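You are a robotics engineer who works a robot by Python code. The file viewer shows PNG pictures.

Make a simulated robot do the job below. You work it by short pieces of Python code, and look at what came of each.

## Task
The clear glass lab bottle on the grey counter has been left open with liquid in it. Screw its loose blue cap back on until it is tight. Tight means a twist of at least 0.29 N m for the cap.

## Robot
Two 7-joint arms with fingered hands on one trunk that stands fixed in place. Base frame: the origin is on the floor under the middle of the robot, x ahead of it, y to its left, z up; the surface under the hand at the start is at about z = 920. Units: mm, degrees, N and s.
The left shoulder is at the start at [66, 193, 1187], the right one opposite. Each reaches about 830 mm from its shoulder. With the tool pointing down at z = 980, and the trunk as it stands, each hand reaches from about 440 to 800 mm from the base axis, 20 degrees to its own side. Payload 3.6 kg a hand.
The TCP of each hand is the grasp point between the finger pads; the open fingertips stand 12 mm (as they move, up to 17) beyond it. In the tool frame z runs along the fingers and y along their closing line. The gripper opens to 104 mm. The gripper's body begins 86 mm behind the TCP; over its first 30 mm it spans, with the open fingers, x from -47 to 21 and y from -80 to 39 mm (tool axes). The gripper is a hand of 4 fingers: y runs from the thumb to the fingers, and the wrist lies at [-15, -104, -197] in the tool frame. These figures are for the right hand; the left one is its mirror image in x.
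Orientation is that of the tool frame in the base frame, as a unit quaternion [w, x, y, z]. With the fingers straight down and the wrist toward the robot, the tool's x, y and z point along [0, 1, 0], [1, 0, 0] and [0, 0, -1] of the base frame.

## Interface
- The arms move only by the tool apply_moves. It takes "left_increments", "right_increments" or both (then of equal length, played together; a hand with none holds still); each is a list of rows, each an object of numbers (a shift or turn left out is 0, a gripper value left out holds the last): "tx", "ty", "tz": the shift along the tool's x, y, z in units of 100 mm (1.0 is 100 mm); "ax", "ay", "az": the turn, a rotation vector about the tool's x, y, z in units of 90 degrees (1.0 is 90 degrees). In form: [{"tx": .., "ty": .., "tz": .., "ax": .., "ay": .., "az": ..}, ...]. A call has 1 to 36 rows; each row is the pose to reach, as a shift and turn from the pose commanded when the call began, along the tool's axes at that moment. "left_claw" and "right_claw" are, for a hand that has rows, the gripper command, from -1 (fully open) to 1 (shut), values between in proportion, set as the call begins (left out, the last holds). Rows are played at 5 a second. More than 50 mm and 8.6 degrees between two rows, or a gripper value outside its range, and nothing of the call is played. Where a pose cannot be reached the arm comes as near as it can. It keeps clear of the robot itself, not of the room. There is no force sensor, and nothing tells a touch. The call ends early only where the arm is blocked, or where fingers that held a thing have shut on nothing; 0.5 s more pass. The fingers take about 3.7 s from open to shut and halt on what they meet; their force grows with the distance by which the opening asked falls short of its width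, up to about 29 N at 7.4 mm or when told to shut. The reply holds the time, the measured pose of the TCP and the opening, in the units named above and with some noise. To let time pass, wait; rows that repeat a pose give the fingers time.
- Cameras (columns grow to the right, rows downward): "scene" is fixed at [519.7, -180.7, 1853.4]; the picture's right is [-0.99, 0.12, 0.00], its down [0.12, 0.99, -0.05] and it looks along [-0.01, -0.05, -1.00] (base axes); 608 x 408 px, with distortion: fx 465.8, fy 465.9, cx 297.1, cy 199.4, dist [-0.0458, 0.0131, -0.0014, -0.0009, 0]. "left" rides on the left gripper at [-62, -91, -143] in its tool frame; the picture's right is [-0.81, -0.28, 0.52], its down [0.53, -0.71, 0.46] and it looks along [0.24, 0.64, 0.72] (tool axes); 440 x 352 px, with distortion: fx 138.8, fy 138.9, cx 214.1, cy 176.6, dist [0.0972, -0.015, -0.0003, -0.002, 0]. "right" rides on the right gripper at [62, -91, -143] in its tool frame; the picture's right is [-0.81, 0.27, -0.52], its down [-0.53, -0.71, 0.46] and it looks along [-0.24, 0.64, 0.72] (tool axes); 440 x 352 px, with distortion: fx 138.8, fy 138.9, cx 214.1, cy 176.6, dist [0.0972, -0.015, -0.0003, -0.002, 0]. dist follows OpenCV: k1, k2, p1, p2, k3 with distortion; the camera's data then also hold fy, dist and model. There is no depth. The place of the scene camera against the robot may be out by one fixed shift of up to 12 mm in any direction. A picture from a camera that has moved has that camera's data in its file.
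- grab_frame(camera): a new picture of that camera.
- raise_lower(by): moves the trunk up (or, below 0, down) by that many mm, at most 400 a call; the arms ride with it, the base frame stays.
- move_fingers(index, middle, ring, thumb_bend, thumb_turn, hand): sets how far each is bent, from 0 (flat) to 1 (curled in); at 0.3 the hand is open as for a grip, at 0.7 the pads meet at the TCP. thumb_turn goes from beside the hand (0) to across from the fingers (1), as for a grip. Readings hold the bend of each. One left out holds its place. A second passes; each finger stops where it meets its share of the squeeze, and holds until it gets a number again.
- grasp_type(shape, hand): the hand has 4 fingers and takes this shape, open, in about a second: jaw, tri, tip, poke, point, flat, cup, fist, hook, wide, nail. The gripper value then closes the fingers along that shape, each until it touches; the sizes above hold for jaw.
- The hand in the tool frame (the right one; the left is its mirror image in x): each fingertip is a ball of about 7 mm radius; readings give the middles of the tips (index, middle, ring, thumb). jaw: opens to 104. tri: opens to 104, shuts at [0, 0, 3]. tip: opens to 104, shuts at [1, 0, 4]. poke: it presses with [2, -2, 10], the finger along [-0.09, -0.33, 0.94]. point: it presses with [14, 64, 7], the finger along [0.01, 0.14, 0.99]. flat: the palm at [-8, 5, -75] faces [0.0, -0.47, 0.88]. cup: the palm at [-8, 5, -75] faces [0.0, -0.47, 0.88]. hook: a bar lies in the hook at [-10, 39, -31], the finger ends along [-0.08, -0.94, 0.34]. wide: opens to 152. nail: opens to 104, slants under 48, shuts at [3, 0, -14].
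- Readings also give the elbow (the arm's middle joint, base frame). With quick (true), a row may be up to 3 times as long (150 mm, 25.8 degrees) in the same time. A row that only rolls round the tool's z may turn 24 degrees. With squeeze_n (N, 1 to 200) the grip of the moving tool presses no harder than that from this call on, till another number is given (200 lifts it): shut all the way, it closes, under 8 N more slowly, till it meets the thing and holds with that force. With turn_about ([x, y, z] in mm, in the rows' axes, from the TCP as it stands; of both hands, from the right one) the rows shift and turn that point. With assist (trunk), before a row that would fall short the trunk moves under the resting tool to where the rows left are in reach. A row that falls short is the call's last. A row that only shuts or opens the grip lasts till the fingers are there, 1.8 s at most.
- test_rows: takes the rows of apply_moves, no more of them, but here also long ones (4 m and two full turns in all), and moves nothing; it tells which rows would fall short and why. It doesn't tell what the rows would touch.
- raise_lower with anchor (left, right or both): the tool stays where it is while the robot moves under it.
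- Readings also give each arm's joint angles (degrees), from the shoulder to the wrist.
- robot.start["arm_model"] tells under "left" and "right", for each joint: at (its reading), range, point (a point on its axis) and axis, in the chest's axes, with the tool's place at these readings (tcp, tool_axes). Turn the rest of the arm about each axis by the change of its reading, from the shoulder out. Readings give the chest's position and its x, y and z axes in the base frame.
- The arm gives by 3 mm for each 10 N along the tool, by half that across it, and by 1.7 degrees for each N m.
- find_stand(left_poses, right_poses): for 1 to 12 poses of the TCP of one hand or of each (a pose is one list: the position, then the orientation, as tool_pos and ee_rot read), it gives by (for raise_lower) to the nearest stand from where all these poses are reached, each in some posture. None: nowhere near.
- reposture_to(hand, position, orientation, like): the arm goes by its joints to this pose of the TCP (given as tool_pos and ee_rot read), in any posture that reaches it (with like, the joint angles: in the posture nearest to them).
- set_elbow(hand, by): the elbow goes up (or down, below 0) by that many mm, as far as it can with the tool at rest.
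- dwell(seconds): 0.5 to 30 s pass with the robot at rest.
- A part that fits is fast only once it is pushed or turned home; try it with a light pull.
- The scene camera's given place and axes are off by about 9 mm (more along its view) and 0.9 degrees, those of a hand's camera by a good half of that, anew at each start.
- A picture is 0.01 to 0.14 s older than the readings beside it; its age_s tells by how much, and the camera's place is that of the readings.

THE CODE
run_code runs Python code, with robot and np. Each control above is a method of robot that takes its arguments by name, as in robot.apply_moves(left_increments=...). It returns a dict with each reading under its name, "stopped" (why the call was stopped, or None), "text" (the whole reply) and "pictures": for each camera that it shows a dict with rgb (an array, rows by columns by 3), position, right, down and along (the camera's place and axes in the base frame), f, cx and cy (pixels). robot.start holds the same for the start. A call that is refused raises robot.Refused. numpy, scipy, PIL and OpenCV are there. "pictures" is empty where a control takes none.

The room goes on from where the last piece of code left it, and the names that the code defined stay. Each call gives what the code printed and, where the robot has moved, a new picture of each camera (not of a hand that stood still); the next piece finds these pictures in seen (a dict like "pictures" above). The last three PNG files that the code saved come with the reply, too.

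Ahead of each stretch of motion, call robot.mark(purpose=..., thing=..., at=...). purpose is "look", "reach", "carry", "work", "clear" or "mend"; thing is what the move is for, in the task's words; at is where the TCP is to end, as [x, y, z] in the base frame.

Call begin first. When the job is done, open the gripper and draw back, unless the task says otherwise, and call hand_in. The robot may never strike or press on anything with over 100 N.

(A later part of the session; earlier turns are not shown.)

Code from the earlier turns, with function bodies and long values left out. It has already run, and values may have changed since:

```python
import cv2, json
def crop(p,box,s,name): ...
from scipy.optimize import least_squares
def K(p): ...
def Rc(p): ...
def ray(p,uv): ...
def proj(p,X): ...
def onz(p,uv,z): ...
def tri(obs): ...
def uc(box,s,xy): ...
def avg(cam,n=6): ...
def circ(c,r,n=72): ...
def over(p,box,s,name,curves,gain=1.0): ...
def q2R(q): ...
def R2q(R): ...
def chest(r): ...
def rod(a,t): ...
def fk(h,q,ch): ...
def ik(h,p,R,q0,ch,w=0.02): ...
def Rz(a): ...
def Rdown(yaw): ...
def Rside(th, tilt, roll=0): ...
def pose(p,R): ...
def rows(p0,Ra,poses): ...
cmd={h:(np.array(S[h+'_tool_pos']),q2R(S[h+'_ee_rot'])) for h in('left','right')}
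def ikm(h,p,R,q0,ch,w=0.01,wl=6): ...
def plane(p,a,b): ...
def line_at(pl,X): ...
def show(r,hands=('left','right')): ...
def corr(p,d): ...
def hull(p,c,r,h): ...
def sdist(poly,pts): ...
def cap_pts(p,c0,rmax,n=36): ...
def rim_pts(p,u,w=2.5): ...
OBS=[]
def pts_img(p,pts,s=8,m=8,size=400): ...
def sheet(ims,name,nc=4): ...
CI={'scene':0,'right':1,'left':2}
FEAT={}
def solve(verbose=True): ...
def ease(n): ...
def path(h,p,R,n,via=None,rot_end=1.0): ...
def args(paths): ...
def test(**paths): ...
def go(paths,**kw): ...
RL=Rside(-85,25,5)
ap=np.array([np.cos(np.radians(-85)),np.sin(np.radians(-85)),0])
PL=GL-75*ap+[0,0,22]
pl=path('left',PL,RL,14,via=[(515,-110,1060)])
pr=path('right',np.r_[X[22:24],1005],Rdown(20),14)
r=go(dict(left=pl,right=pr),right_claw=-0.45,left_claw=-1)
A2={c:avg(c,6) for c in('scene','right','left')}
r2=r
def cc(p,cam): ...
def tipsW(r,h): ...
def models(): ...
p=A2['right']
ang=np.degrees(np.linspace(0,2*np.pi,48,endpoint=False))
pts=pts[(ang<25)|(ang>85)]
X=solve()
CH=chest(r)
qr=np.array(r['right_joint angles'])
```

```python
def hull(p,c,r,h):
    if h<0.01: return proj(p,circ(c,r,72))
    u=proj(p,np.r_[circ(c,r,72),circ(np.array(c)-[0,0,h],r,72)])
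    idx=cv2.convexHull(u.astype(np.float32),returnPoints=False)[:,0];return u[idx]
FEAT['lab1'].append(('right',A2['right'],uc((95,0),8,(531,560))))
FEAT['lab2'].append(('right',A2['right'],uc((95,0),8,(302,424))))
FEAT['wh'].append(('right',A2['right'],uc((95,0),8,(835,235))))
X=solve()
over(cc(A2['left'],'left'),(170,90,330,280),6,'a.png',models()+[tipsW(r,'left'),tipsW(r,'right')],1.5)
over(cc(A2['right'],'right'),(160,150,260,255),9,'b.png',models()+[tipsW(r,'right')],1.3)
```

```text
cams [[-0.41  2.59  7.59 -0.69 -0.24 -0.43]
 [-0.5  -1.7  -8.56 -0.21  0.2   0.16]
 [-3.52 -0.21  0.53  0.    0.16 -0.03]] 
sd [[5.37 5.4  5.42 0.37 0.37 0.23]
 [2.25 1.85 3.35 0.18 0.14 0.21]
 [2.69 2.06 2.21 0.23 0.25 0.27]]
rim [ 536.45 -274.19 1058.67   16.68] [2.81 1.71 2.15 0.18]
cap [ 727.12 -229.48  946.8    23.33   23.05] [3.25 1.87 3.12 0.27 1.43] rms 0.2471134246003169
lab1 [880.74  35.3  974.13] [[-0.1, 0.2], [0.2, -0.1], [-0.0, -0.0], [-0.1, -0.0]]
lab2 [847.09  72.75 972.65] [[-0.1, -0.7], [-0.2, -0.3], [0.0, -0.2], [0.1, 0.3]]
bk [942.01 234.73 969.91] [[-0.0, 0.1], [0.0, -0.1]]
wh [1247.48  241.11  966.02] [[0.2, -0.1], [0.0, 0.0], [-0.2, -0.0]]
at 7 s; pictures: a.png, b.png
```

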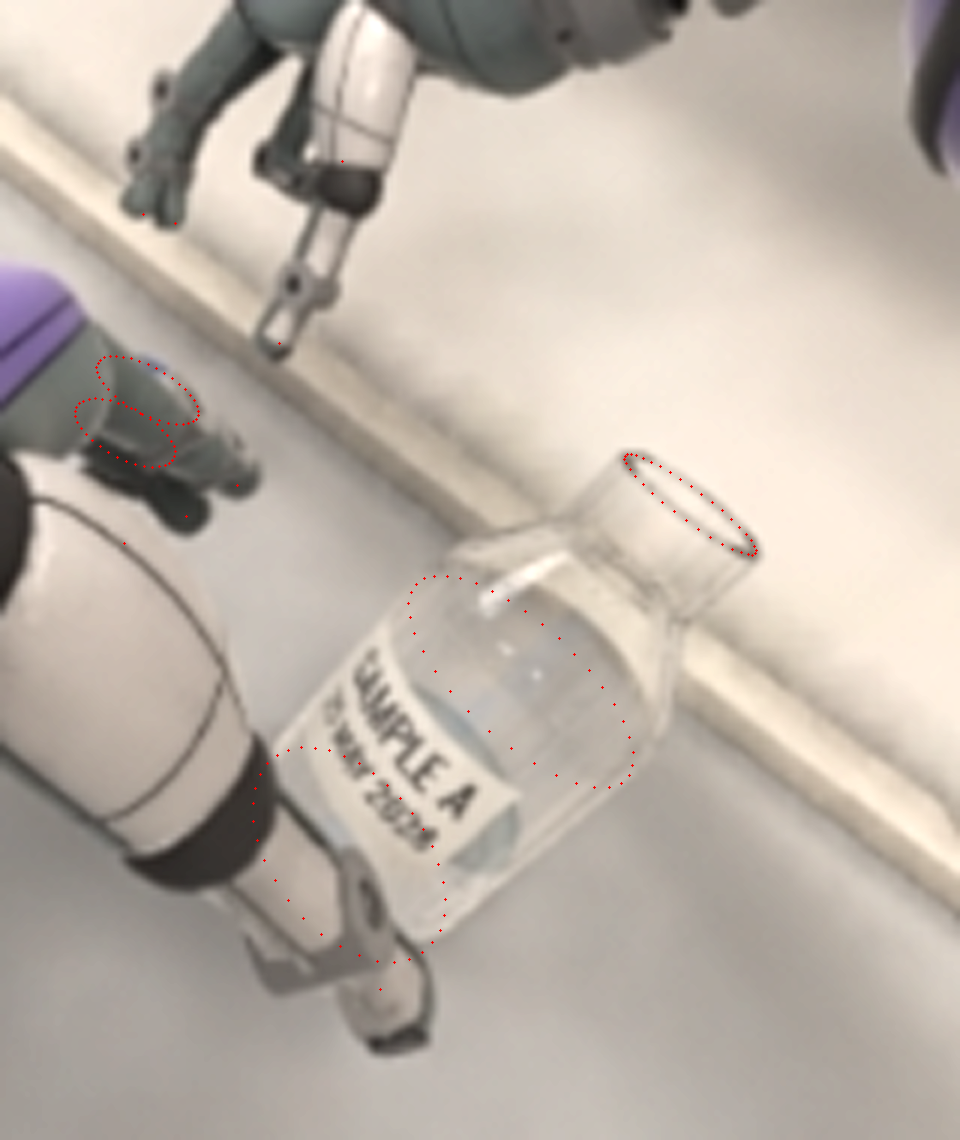

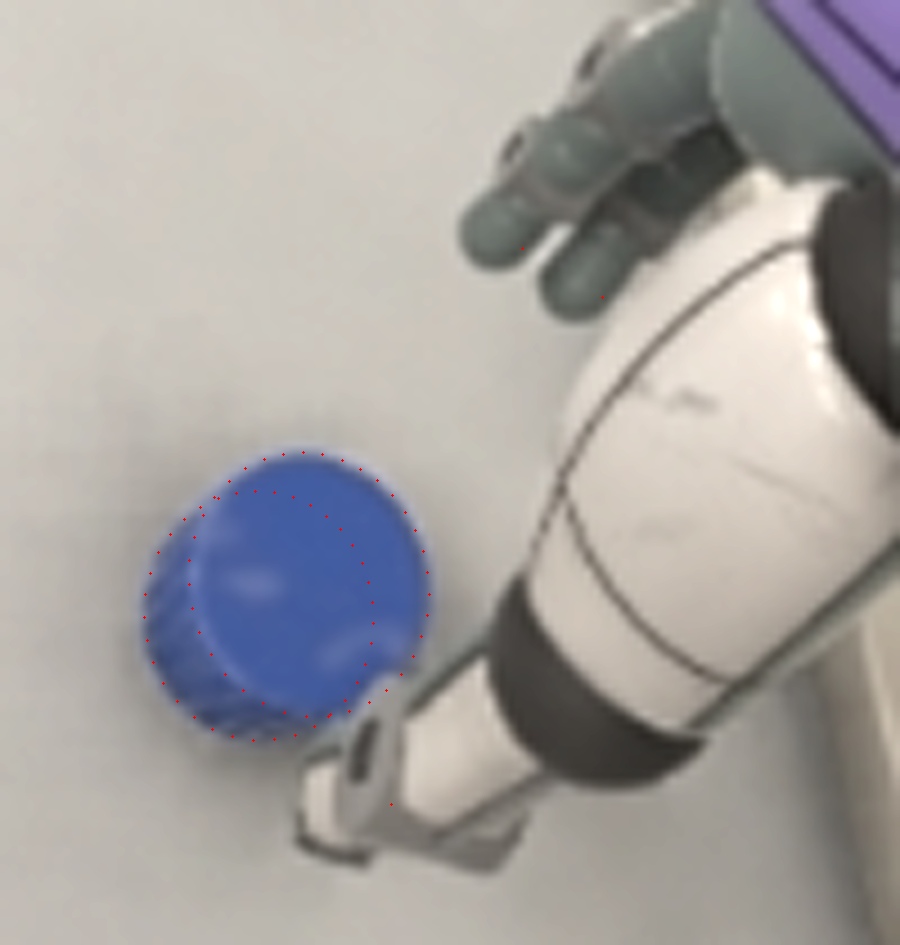

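```python
TR,TL=tipsW(r2,'right'),tipsW(r2,'left')
KN=[('right',A2['right'],TR[0],uc((160,150),9,(495,232)),.7),('right',A2['right'],TR[1],uc((160,150),9,(577,286)),.7),('right',A2['right'],TR[3],uc((160,150),9,(345,808)),1.5),
('left',A2['left'],TL[0],uc((170,90),6,(236,475)),.7),('left',A2['left'],TL[1],uc((170,90),6,(186,510)),.7),('left',A2['left'],TL[3],uc((170,90),6,(387,1002)),1.5),
('left',A2['left'],TR[0],uc((170,90),6,(138,202)),.7),('left',A2['left'],TR[1],uc((170,90),6,(170,210)),.7),('left',A2['left'],TR[3],uc((170,90),6,(276,338)),.7),
('scene',A2['scene'],TL[0],uc((125,150),6,(826,356)),.7),('scene',A2['scene'],TL[3],uc((125,150),6,(1210,310)),.7)]
def solve(verbose=True):
    names=list(FEAT)
    x0=np.r_[X[:27],np.ravel([tri([(p,uv) for _,p,uv in FEAT[k]])[0] for k in names])]
    def f(x):
        d=x[:18].reshape(3,6);res=[d[0]/[8,8,12,.6,.6,.6],d[1]/[3.5,3.5,5,.35,.35,.35],d[2]/[3.5,3.5,5,.35,.35,.35]]
        for kind,cam,p,pts in OBS:
            pc=corr(p,d[CI[cam]])
            poly=hull(pc,x[18:21],x[21],0.001) if kind=='rim' else hull(pc,x[22:25],x[25],x[26])
            res.append(sdist(poly,pts)/1.2)
        for i,k in enumerate(names):
            for cam,p,uv in FEAT[k]: res.append((proj(corr(p,d[CI[cam]]),x[27+3*i:30+3*i])[0]-uv)/0.5)
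        for cam,p,W,uv,sg in KN: res.append((proj(corr(p,d[CI[cam]]),W)[0]-uv)/sg)
        return np.concatenate(res)
    s=least_squares(f,x0,loss='soft_l1');x=s.x
    sd=np.sqrt(np.diag(np.linalg.pinv(s.jac.T@s.jac)));d=x[:18].reshape(3,6)
    print('cams',d,'\nsd',sd[:18].reshape(3,6));print('rim',x[18:22],sd[18:22]);print('cap',x[22:27],sd[22:27],'rms',np.sqrt(np.mean(s.fun[18:]**2)))
    print([(proj(corr(p,d[CI[cam]]),W)[0]-uv).round(1).tolist() for cam,p,W,uv,sg in KN])
    return x
X=solve()
```

```text
cams [[-3.47  3.68  6.41 -0.37 -0.21 -0.4 ]
 [ 3.53  0.56 -7.45 -0.18  0.21  0.24]
 [-6.44  1.95  4.3   0.14  1.   -0.64]] 
sd [[5.67 5.65 5.01 0.38 0.38 0.17]
 [0.99 0.99 2.24 0.18 0.15 0.19]
 [1.13 1.25 1.92 0.26 0.21 0.2 ]]
rim [ 538.99 -278.12 1056.38   16.89] [1.06 0.86 1.16 0.22]
cap [ 730.16 -233.87  944.76   23.45   23.59] [1.64 0.78 2.4  0.37 2.1 ] rms 0.2621681106179972
[[0.4, 0.4], [0.2, -0.1], [1.4, -2.0], [-0.0, 0.5], [-0.5, -0.1], [-0.5, -1.7], [0.2, 0.6], [0.3, 0.9], [0.2, -0.1], [1.2, -0.2], [0.1, -0.2]]
at 7 s; pictures: none, as the robot has not moved
```

```python
robot.mark(purpose='reach',thing='blue cap (right hand) and glass lab bottle (left hand)',at=[728.5,-231.5,941])
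r=robot.set_elbow(hand='right',by=65);show(r,['right'])
GL=np.array([538.5,-276.5,970])-2*ap
GR=np.array([728.2,-230.7,940.0])
pl=path('left',GL,RL,7,via=[GL-35*ap+[0,0,3]]);pr=path('right',GR,Rdown(20),7)
test(left=pl,right=pr)
if r['right_elbow'][2]>1205 and r['stopped'] is None:
    r=go(dict(left=pl,right=pr),right_claw=-0.25,left_claw=-0.8)
```

```text
t 8.6 stopped None chest [47.9, 0.7, 1195.0]
right [727.7, -231.8, 1005.2] dpos [-0.36 -0.25  0.2 ] drot [-0.28  0.2   0.04] open 78.7
   tips [[8.0, 45.0, 4.5], [-9.1, 45.2, 4.0], [-25.0, -6.1, -54.7], [0.2, -46.2, 3.0]] bend [0.41, 0.41, 0.95, 0.39, 0.99]
   q [127.2, 28.7, -114.9, 45.2, 116.3, -46.4, -9.5] elbow [351.8, -319.8, 1227.4]
every row is in reach
left fingertips at the last pose, as now bent (base frame): [[595.0, -278.0, 978.0], [597.0, -271.0, 962.0], [599.0, -260.0, 949.0], [479.0, -280.0, 964.0]]
right fingertips at the last pose, as now bent (base frame): [[768.0, -208.0, 936.0], [774.0, -224.0, 936.0], [730.0, -256.0, 995.0], [685.0, -246.0, 937.0]]
t 10.5 stopped None chest [48.0, 0.7, 1195.2]
left [537.1, -275.3, 969.8] dpos [-1.23 -0.79 -0.2 ] drot [-0.06  0.06  0.05] open 94.8
   tips [[-6.6, 54.3, 3.4], [10.5, 53.8, 4.0], [27.2, 54.7, 0.3], [-0.2, -55.0, 2.1]] bend [0.33, 0.34, 0.34, 0.34, 0.98]
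   q [77.8, 1.4, -71.5, 85.2, 4.1, -38.3, 117.3] elbow [317.6, 169.9, 996.8]
right [728.5, -230.9, 939.6] dpos [ 0.3 -0.2 -0.4] drot [-0.28  0.2   0.04] open 67.4
   tips [[8.8, 39.9, 3.4], [-9.5, 38.7, 4.0], [-25.2, -6.6, -55.4], [-0.4, -40.4, 3.6]] bend [0.45, 0.45, 0.95, 0.43, 0.99]
   q [119.8, 28.4, -113.0, 44.0, 114.1, -40.9, -10.5] elbow [358.8, -317.4, 1194.1]
["left joints allow a turn about the tool's z of: [100.0, -120.0]", "right joints allow a turn about the tool's z of: [80.0, -10.0]"]
at 10 s; pictures: scene, right, left
```

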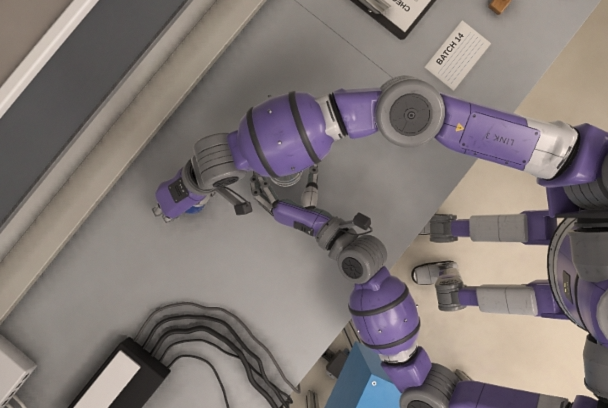

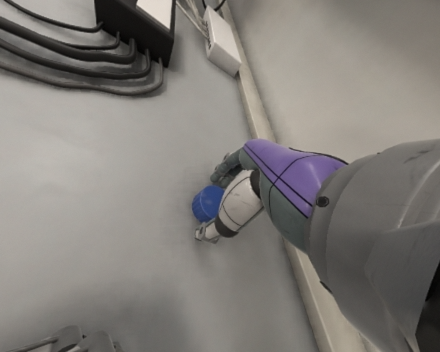

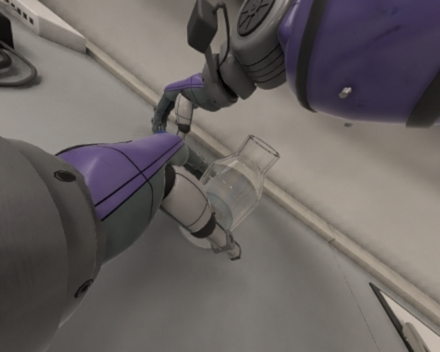

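```python
A3={c:avg(c,6) for c in('scene','right','left')};r3=r
over(cc(A3['left'],'left'),(150,100,310,280),6,'a.png',models()+[tipsW(r,'left'),tipsW(r,'right')],1.6)
over(cc(A3['right'],'right'),(170,150,260,255),9,'b.png',models()+[tipsW(r,'right')],1.3)
over(cc(A3['scene'],'scene'),(125,150,350,270),6,'c.png',models()+[tipsW(r,'left'),tipsW(r,'right')],1.3)
```

```text
at 10 s; pictures: a.png, b.png, c.png
```

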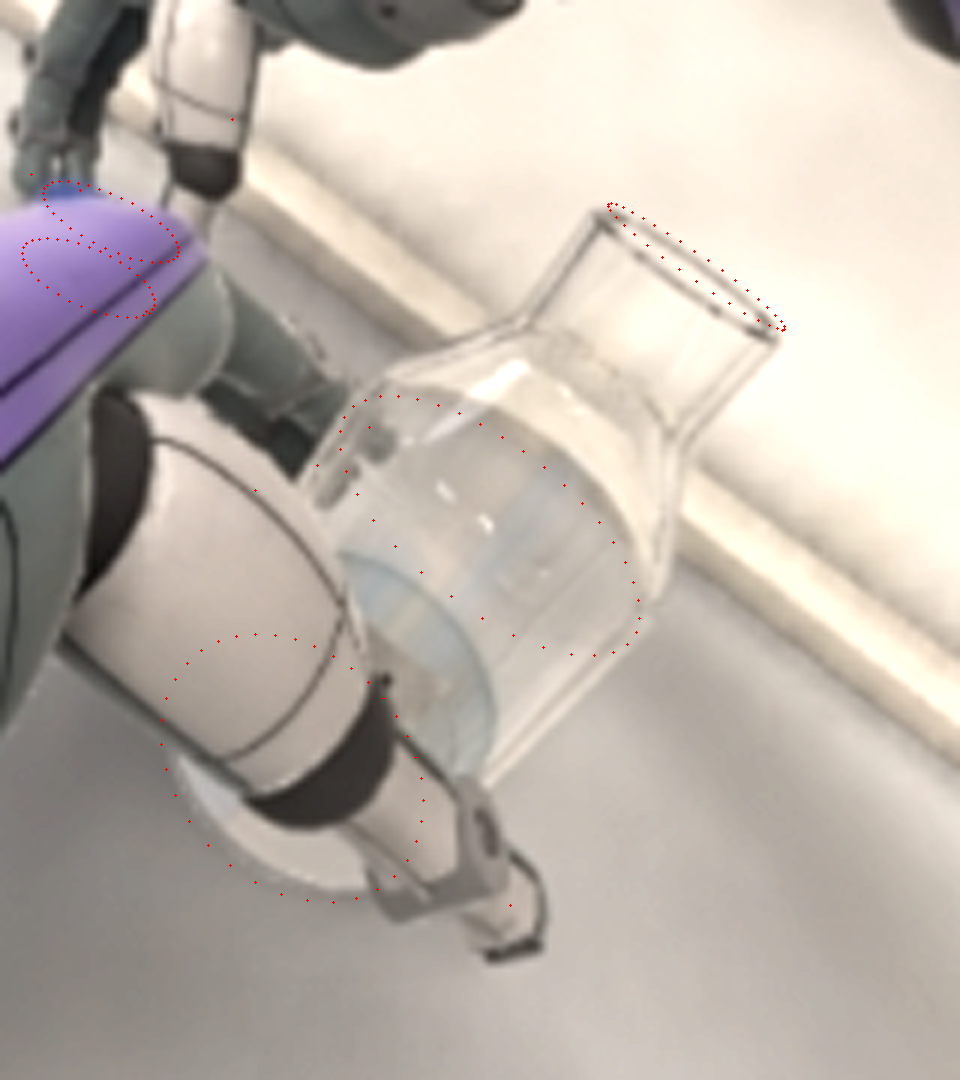

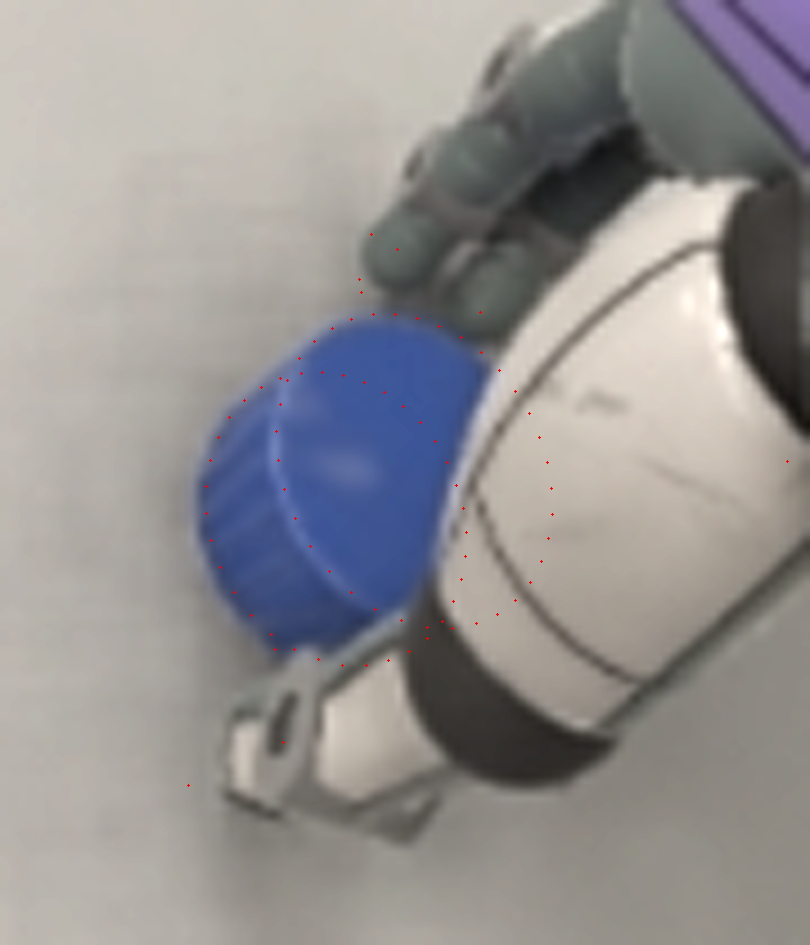

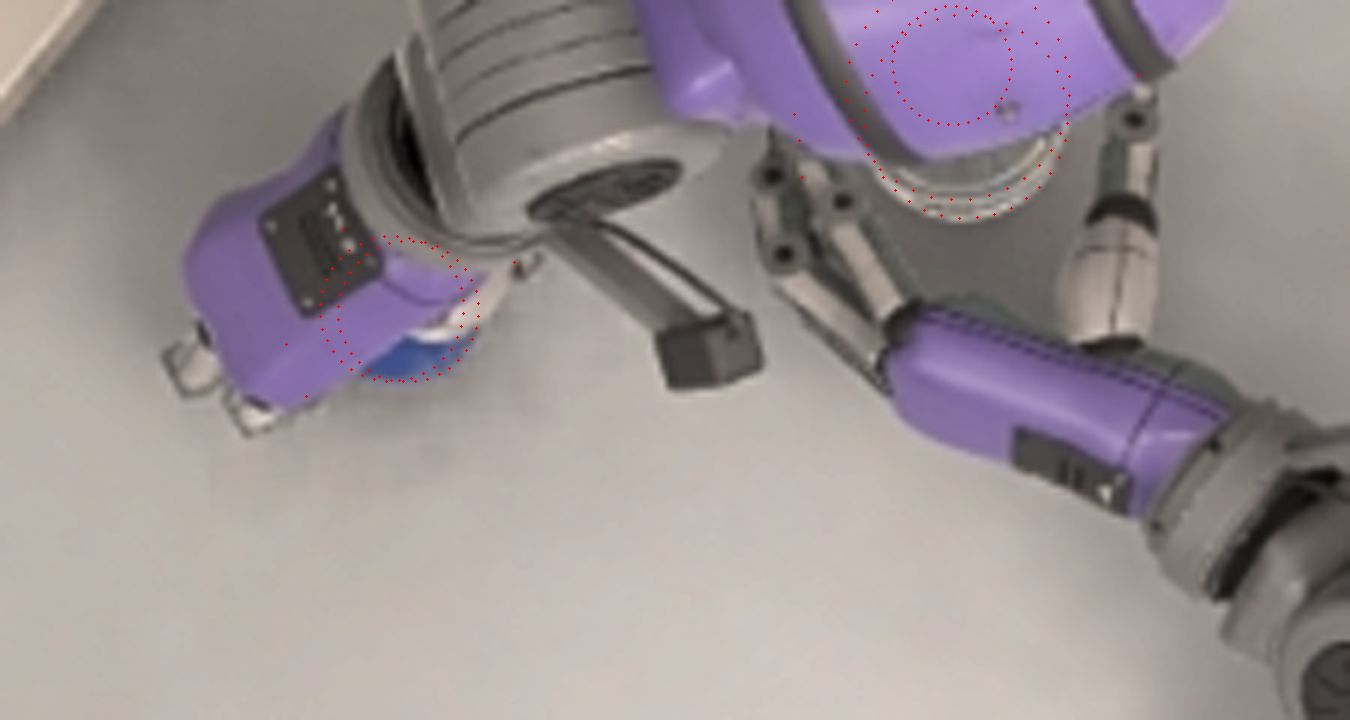

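```python
p=A3['right'];pts=cap_pts(p,uc((170,150),9,(360,480)),30,48)
pts=pts[(ang>115)&(ang<285)];OBS.append(('cap','right',p,pts))
im1=pts_img(p,pts,size=600)
p=A3['left'];u=proj(cc(p,'left'),circ(X[18:21],X[21],36))
im=pts_img(p,u,size=600,m=6)
sheet([im1,im],'a.png',2)
crop(p,(240,125,290,175),18,'b.png')
```

```text
at 10 s; pictures: a.png, b.png
```

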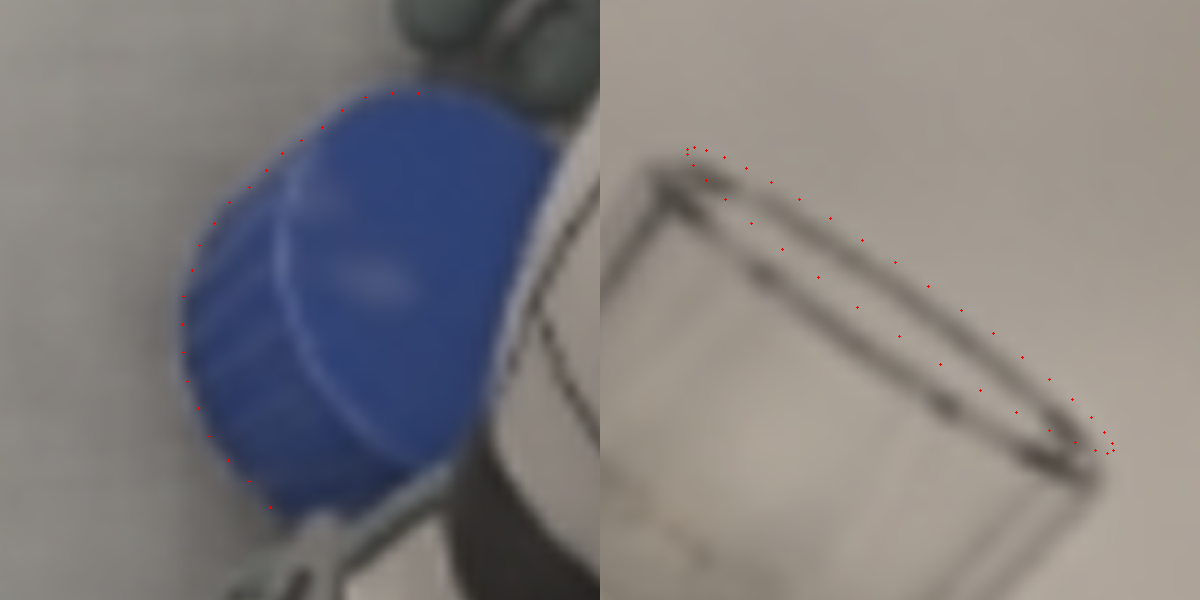

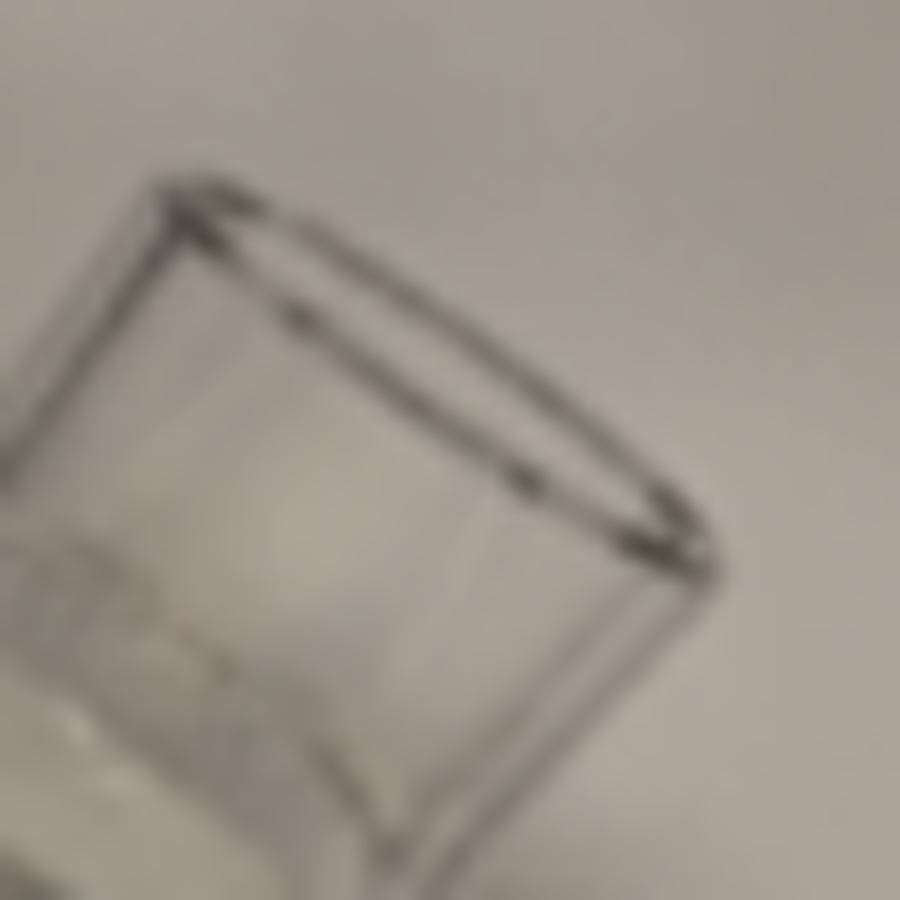

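```python
pts=np.array([uc((240,125),18,xy) for xy in[(178,198),(225,195),(310,232),(400,290),(480,348),(560,410),(670,500),(702,555),(650,552),(527,482),(420,408),(298,318),(205,242)]])
OBS.append(('rim','left',A3['left'],pts))
X=solve()
def intool(r,h,W): return q2R(r[h+'_ee_rot']).T@(np.array(W)-r[h+'_tool_pos'])
print(intool(r3,'right',X[22:25]),intool(r3,'left',np.r_[X[18:20],970]))
KN0=KN;KN=[];X2=solve();KN=KN0
print(intool(r3,'right',X2[22:25]),intool(r3,'left',np.r_[X2[18:20],970]))
```

```text
cams [[-2.49  3.63  6.18 -0.39 -0.28 -0.37]
 [ 3.9   0.16 -6.86 -0.3   0.1   0.28]
 [-5.77  1.36  3.42  0.01  0.83 -0.49]] 
sd [[5.62 5.6  5.03 0.38 0.37 0.17]
 [0.94 0.92 2.18 0.17 0.14 0.19]
 [1.03 1.13 1.91 0.23 0.19 0.18]]
rim [ 538.86 -278.06 1055.48   16.92] [1.07 0.82 1.14 0.21]
cap [ 730.97 -233.88  942.62   23.52   24.82] [1.63 0.75 2.25 0.35 1.81] rms 0.3028000333175409
[[0.4, 0.3], [0.3, -0.1], [1.4, -1.7], [-0.1, 0.6], [-0.4, -0.0], [-0.8, -2.1], [0.3, 0.6], [0.3, 1.0], [0.2, -0.1], [1.2, -0.3], [0.1, -0.3]]
[-3.66  1.28 -3.01] [-1.27  1.63  2.55]
cams [[-0.89  3.28  5.56 -0.6  -0.21 -0.34]
 [ 1.06 -1.74 -8.64 -0.33  0.09  0.24]
 [-3.84 -0.77 -0.46 -0.1   0.18 -0.01]] 
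sd [[5.71 6.01 6.07 0.41 0.39 0.26]
 [2.5  2.12 4.   0.21 0.15 0.24]
 [2.99 2.29 2.85 0.27 0.25 0.26]]
rim [ 536.4  -274.92 1058.54   16.74] [3.38 1.7  2.62 0.23]
cap [ 728.05 -230.46  945.48   23.37   24.91] [3.74 1.99 3.65 0.36 1.83] rms 0.22405816244980076
[]
[ 0.55 -0.31 -5.88] [-0.05 -0.66 -0.48]
at 10 s; pictures: none, as the robot has not moved
```

```python
GR2=GR+Rdown(20)@np.array([-1.5,0.5,1.2])
robot.mark(purpose='reach',thing='blue cap (right hand) and glass lab bottle (left hand)',at=[float(v) for v in GR2])
r=go(dict(left=[(GL,RL)]*6,right=[(GR2,Rdown(20))]*6),right_claw=1,left_claw=1,squeeze_n=20)
A4={c:avg(c,4) for c in('right','left')};r4=r
over(cc(A4['left'],'left'),(150,100,310,280),6,'a.png',models()+[tipsW(r,'left'),tipsW(r,'right')],1.6)
over(cc(A4['right'],'right'),(170,150,260,255),9,'b.png',models()[1:3]+[tipsW(r,'right')],1.3)
print(tipsW(r,'left'),tipsW(r,'right'))
```

```text
t 12.2 stopped None chest [48.1, 0.7, 1195.2]
left [537.2, -275.0, 969.3] dpos [-1.13 -0.49 -0.7 ] drot [-0.06  0.06  0.05] open 68.0
   tips [[-5.7, 39.6, 4.2], [10.3, 39.8, 4.3], [28.0, 34.2, 0.2], [0.3, -41.7, 3.5]] bend [0.44, 0.44, 0.49, 0.44, 0.99]
   q [77.7, 1.4, -71.5, 85.2, 4.0, -38.3, 117.3] elbow [314.0, 173.5, 999.0]
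right [728.4, -232.5, 939.0] dpos [-0.78 -0.56  0.2 ] drot [-0.28  0.2   0.04] open 37.5
   tips [[8.4, 25.3, 4.2], [-9.0, 25.0, 4.0], [-25.7, -6.5, -59.0], [-0.1, -29.0, 2.6]] bend [0.56, 0.57, 0.97, 0.55, 1.0]
   q [119.4, 28.2, -112.7, 43.3, 114.3, -41.0, -11.1] elbow [355.0, -313.6, 1189.1]
["left joints allow a turn about the tool's z of: [100.0, -120.0]", "right joints allow a turn about the tool's z of: [80.0, -10.0]"]
[[ 576.68 -279.2   975.76]
 [ 577.67 -272.46  961.28]
 [ 572.63 -261.5   946.59]
 [ 495.97 -280.17  964.3 ]] [[ 749.27 -215.96  934.65]
 [ 754.96 -232.41  934.91]
 [ 731.31 -258.58  998.12]
 [ 701.18 -242.55  936.54]]
at 12 s; pictures: scene, right, left, a.png, b.png
```

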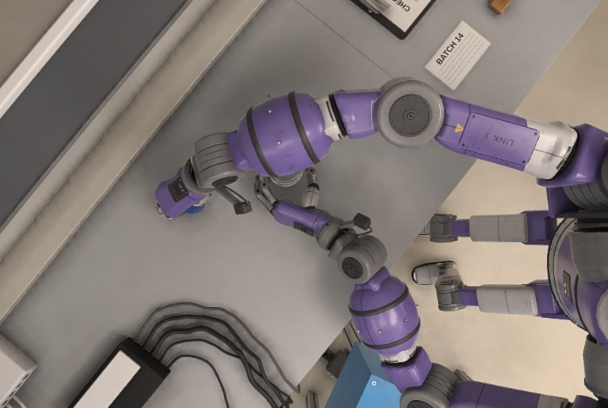

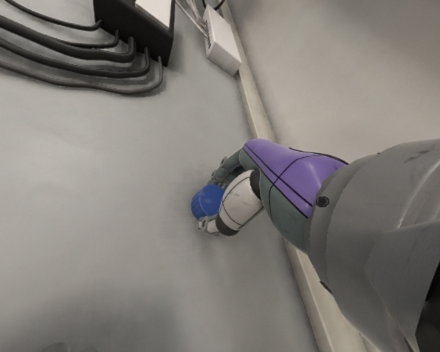

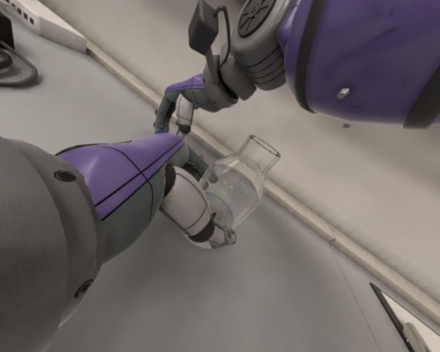

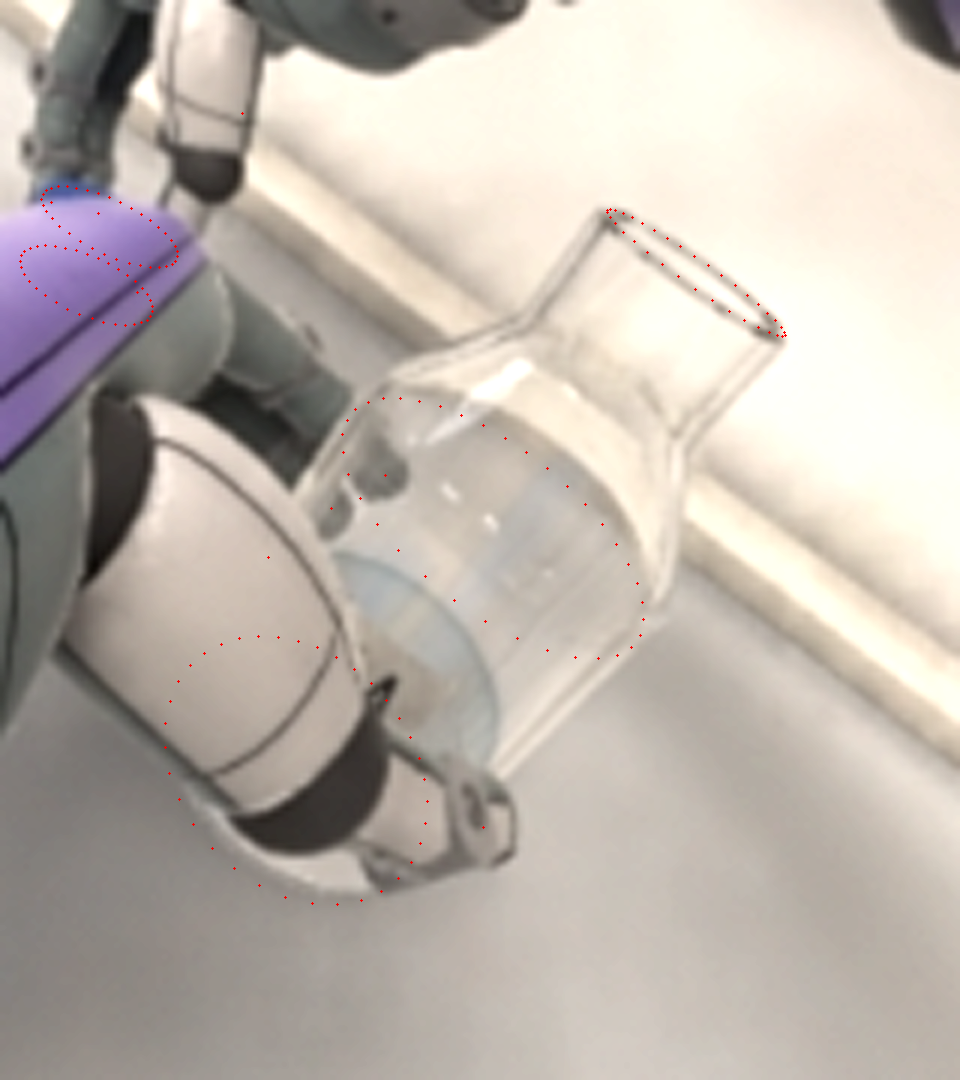

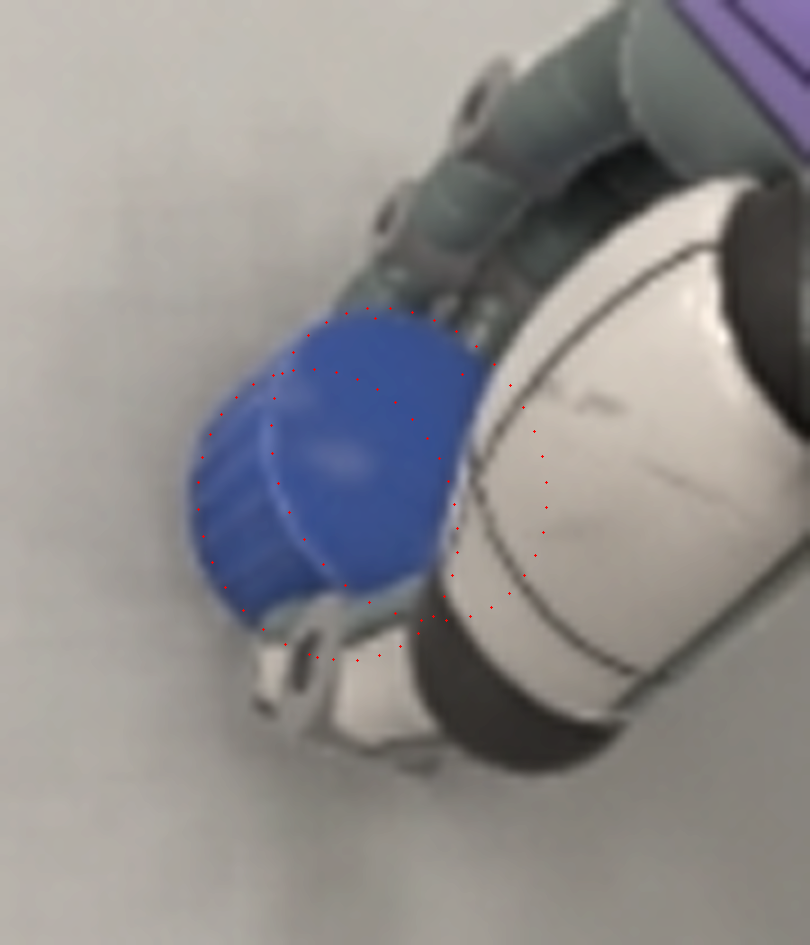

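```python
Rg0=q2R(r4['right_ee_rot']);cmd['right']=(cmd['right'][0]+[-0.2,-0.4,0],Rg0)
def Rg(y): return Rz(y-20)@Rg0
capT=np.array([0,-1.2,0])
Bx=np.array([536.6,-276.5])
def at(y,z,b=None): 
    b=Bx if b is None else b
    return (np.r_[b,z]-Rg(y)@capT,Rg(y))
def carry(Y,n=18):
    p0=cmd['right'][0];p3=at(Y,1090)[0];out=[]
    for s in ease(n):
        c=[p0,p0+[-5,0,110],np.array([650,-250,1112.]),p3]
        while len(c)>1: c=[a+(b-a)*s for a,b in zip(c,c[1:])]
        out.append(c[0])
    w=np.clip((np.arange(1,n+1)-1)/5,0,1);w[-1]=0.6;w=np.cumsum(w)/w.sum()
    return [(p,Rg(20+(Y-20)*k)) for p,k in zip(out,w)],20+(Y-20)*w
for Y in(120,135):
    pc_,ys=carry(Y,19)
    print(Y,np.diff(ys).max())
    test(right=pc_+[at(Y,1060)]+[at(y,1057) for y in np.arange(Y-20,-170,-20)])
for (p,R),y in zip(pc_,ys): print(p,round(y),np.linalg.norm(p[:2]-Bx).round())
```

```text
120 6.410256410256423
every row is in reach
right fingertips at the last pose, as now bent (base frame): [[515.0, -294.0, 1052.0], [509.0, -277.0, 1052.0], [533.0, -252.0, 1115.0], [563.0, -267.0, 1053.0]]
135 7.37179487179489
right hand would fall short: row 10, 11, 12, 13, 35 (row 10: the arm is stretched; short by 8.0 mm and 4.0 degrees; another posture of the arm reaches the last pose; with assist the robot looks for a place from which the rows are in reach)
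right fingertips at the last pose, as now bent (base frame): [[513.0, -292.0, 1052.0], [509.0, -274.0, 1052.0], [535.0, -251.0, 1115.0], [563.0, -269.0, 1053.0]]
[ 728.34 -232.39  948.68] 20 197.0
[ 727.01 -232.58  960.61] 21 195.0
[ 724.72 -232.99  974.07] 24 193.0
[ 721.21 -233.69  988.53] 29 190.0
[ 716.25 -234.74 1003.47] 35 184.0
[ 709.68 -236.17 1018.37] 42 178.0
[ 701.41 -238.01 1032.77] 49 169.0
[ 691.41 -240.27 1046.24] 57 159.0
[ 679.75 -242.91 1058.4 ] 64 147.0
[ 666.57 -245.92 1068.97] 72 134.0
[ 652.1  -249.23 1077.74] 79 119.0
[ 636.64 -252.76 1084.61] 86 103.0
[ 620.54 -256.44 1089.55] 94 86.0
[ 604.21 -260.17 1092.67] 101 70.0
[ 588.11 -263.83 1094.14] 108 53.0
[ 572.71 -267.32 1094.24] 116 37.0
[ 558.52 -270.53 1093.32] 123 23.0
[ 546.03 -273.34 1091.76] 131 10.0
[ 535.75 -275.65 1089.99] 135 1.0
at 12 s; pictures: scene
```

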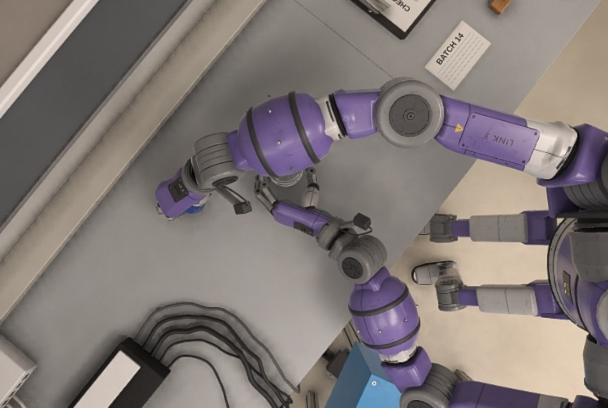

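```python
def carry(Y,n=18):
    p0=cmd['right'][0];p3=at(Y,1088)[0];out=[]
    for s in ease(n):
        s=1-(1-s)**1.25
        c=[p0,p0+[-5,0,95],np.array([635,-254,1118.]),p3]
        while len(c)>1: c=[a+(b-a)*s for a,b in zip(c,c[1:])]
        out.append(c[0])
    w=np.clip((np.arange(1,n+1)-1)/6,0,1);w[-1]=0.6;w=np.cumsum(w)/w.sum()
    return [(p,Rg(20+(Y-20)*k)) for p,k in zip(out,w)],20+(Y-20)*w
Y=128
pc_,ys=carry(Y,17);q=np.array(r4['right_joint angles']);CH=chest(r4)
for (p,R),y in zip(pc_,ys):
    q,e=ik('right',p,R,q,CH);print(p,round(y),np.linalg.norm(p[:2]-Bx).round(),q.round())
t=robot.test_rows(**args(dict(right=pc_)))['text'];print(t)
if t.startswith('every row') and all(p[2]>1085 for p,_ in pc_ if np.linalg.norm(p[:2]-Bx)<65):
    robot.mark(purpose='carry',thing='blue cap',at=[float(Bx[0]),float(Bx[1]),1060])
    r=go(dict(right=pc_));show(r,['left'])
```

```text
[ 727.88 -232.46  950.93] 20 196.0 [ 121.   29. -113.   44.  114.  -42.  -10.]
[ 725.26 -232.92  965.9 ] 21 194.0 [ 123.   30. -112.   45.  114.  -44.  -12.]
[ 720.52 -233.9   982.91] 24 189.0 [ 124.   31. -111.   47.  115.  -46.  -15.]
[ 713.25 -235.48 1001.07] 28 181.0 [ 125.   32. -109.   47.  117.  -49.  -20.]
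[ 703.27 -237.72 1019.46] 34 171.0 [ 126.   34. -107.   48.  119.  -53.  -27.]
[ 690.64 -240.6  1037.13] 41 158.0 [ 127.   35. -104.   48.  122.  -58.  -35.]
[ 675.69 -244.03 1053.23] 49 143.0 [ 128.   36. -102.   47.  124.  -64.  -44.]
[ 658.91 -247.89 1067.06] 57 126.0 [ 128.   37. -100.   46.  127.  -71.  -52.]
[ 640.96 -252.01 1078.12] 65 107.0 [129.  38. -98.  46. 128. -77. -60.]
[ 622.57 -256.21 1086.18] 74 88.0 [129.  39. -97.  46. 130. -83. -66.]
[ 604.49 -260.31 1091.29] 82 70.0 [130.  40. -96.  47. 131. -88. -73.]
[ 587.42 -264.16 1093.75] 90 52.0 [130.  40. -95.  47. 132. -93. -79.]
[ 571.99 -267.6  1094.08] 98 36.0 [130.  40. -95.  47. 132. -98. -86.]
[ 558.74 -270.54 1092.97] 107 23.0 [ 129.   40.  -95.   47.  132. -103.  -92.]
[ 548.05 -272.89 1091.13] 115 12.0 [ 129.   40.  -95.   47.  132. -108.  -99.]
[ 540.26 -274.6  1089.25] 123 4.0 [ 129.   38.  -95.   46.  131. -112. -106.]
[ 535.86 -275.55 1087.99] 128 1.0 [ 129.   38.  -95.   46.  130. -114. -110.]
every row is in reach
right fingertips at the last pose, as now bent (base frame): [[513.0, -261.0, 1083.0], [527.0, -250.0, 1083.0], [559.0, -266.0, 1146.0], [553.0, -298.0, 1084.0]]
t 16.1 stopped None chest [47.9, 0.6, 1195.0]
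right [534.6, -276.5, 1086.7] dpos [-1.26 -0.95 -1.29] drot [ 0.58 -0.35 -0.12] open 35.0
   tips [[9.1, 23.9, 4.3], [-8.8, 24.7, 4.3], [-24.9, -3.6, -64.8], [1.0, -29.9, 3.3]] bend [0.56, 0.57, 1.0, 0.55, 1.0]
   q [128.6, 38.5, -94.5, 47.0, 130.1, -113.7, -109.4] elbow [324.9, -362.3, 1241.5]
["right joints allow a turn about the tool's z of: [280.0, -10.0]"]
t 16.1 stopped None chest [47.9, 0.6, 1195.0]
left [536.2, -274.4, 968.4] dpos [-2.13  0.11 -1.6 ] drot [-0.06  0.06  0.05] open 60.4
   tips [[-6.2, 38.8, 3.9], [10.8, 38.0, 4.1], [28.0, 33.9, 0.0], [-1.2, -38.1, 3.0]] bend [0.45, 0.46, 0.5, 0.48, 0.99]
   q [77.7, 1.4, -71.5, 85.3, 4.0, -38.4, 117.3] elbow [314.7, 173.0, 998.9]
at 16 s; pictures: scene, right, left
```

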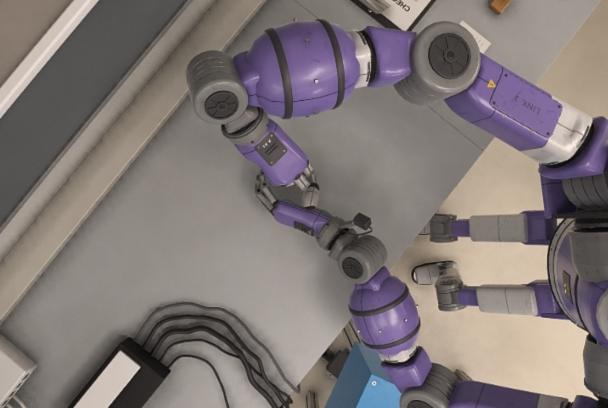

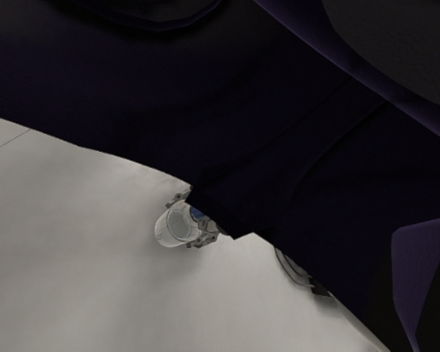

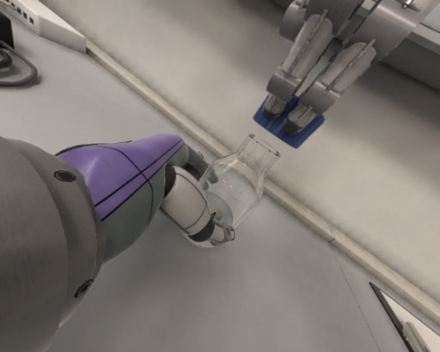

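```python
A5={c:avg(c,5) for c in('scene','right','left')};r5=r
def capW(r,ct=None,top=-5.5,h=25,rad=23.4):
    ct=capT if ct is None else ct
    R=q2R(r['right_ee_rot']);return [circ(ct+[0,0,z],rad,36)@R.T+r['right_tool_pos'] for z in(top,top+h)]
over(cc(A5['left'],'left'),(215,70,345,200),8,'a.png',[models()[0]]+capW(r)+[tipsW(r,'right')],1.6)
over(cc(A5['right'],'right'),(145,175,235,260),10,'b.png',[models()[0]]+capW(r),1.3)
over(cc(A5['scene'],'scene'),(230,110,340,230),7,'c.png',[models()[0]]+capW(r),1.3)
CH=chest(r);q=np.array(r['right_joint angles'])
def camgap(q):
    p,R,pts=fk('right',q,CH);c=p+R@[62,-91,-143];d=pts[4]-pts[5];d/=np.linalg.norm(d);s=(c-pts[5])@d
    return round(s),round(np.linalg.norm(c-pts[5]-s*d))
for y in (128,120,110,100,90,80,70,60,30,0,-40,-80,-120,-140,-150):
    q,e=ik('right',*at(y,1087 if y>125 else 1062),q,CH);print(y,q.round(),camgap(q))
print(tipsW(r,'left'),tipsW(r,'right'))
```

```text
128 [ 129.   38.  -95.   46.  130. -114. -110.] (80, 51)
120 [ 127.   42.  -95.   52.  131. -106. -103.] (82, 48)
110 [ 127.   46.  -95.   58.  132. -100.  -93.] (83, 46)
100 [128.  50. -95.  64. 131. -93. -84.] (81, 49)
90 [129.  54. -96.  70. 130. -86. -74.] (76, 57)
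80 [130.  58. -96.  76. 128. -79. -64.] (67, 67)
70 [131.  61. -98.  82. 125. -72. -52.] (55, 77)
60 [133.  64. -99.  88. 120. -67. -40.] (41, 86)
30 [ 137.   69. -102.  102.   96.  -59.    4.] (-12, 94)
0 [ 138.   67. -103.  111.   74.  -68.   48.] (-58, 75)
-40 [ 139.   56. -105.  110.   66.  -91.   92.] (-76, 57)
-80 [ 137.   43. -105.   96.   76. -111.  126.] (-52, 80)
-120 [ 141.   30. -119.   74.   99. -115.  154.] (-27, 91)
-140 [ 142.   25. -129.   62.  115. -115.  164.] (-16, 94)
-150 [ 143.   22. -134.   56.  123. -115.  169.] (-11, 94)
[[ 574.84 -278.58  975.38]
 [ 574.89 -271.56  959.87]
 [ 571.32 -260.74  945.75]
 [ 498.45 -279.57  965.25]] [[ 512.79 -263.2  1082.25]
 [ 526.41 -251.57 1082.51]
 [ 555.68 -264.58 1151.86]
 [ 552.23 -300.67 1083.41]]
at 16 s; pictures: a.png, b.png, c.png
```

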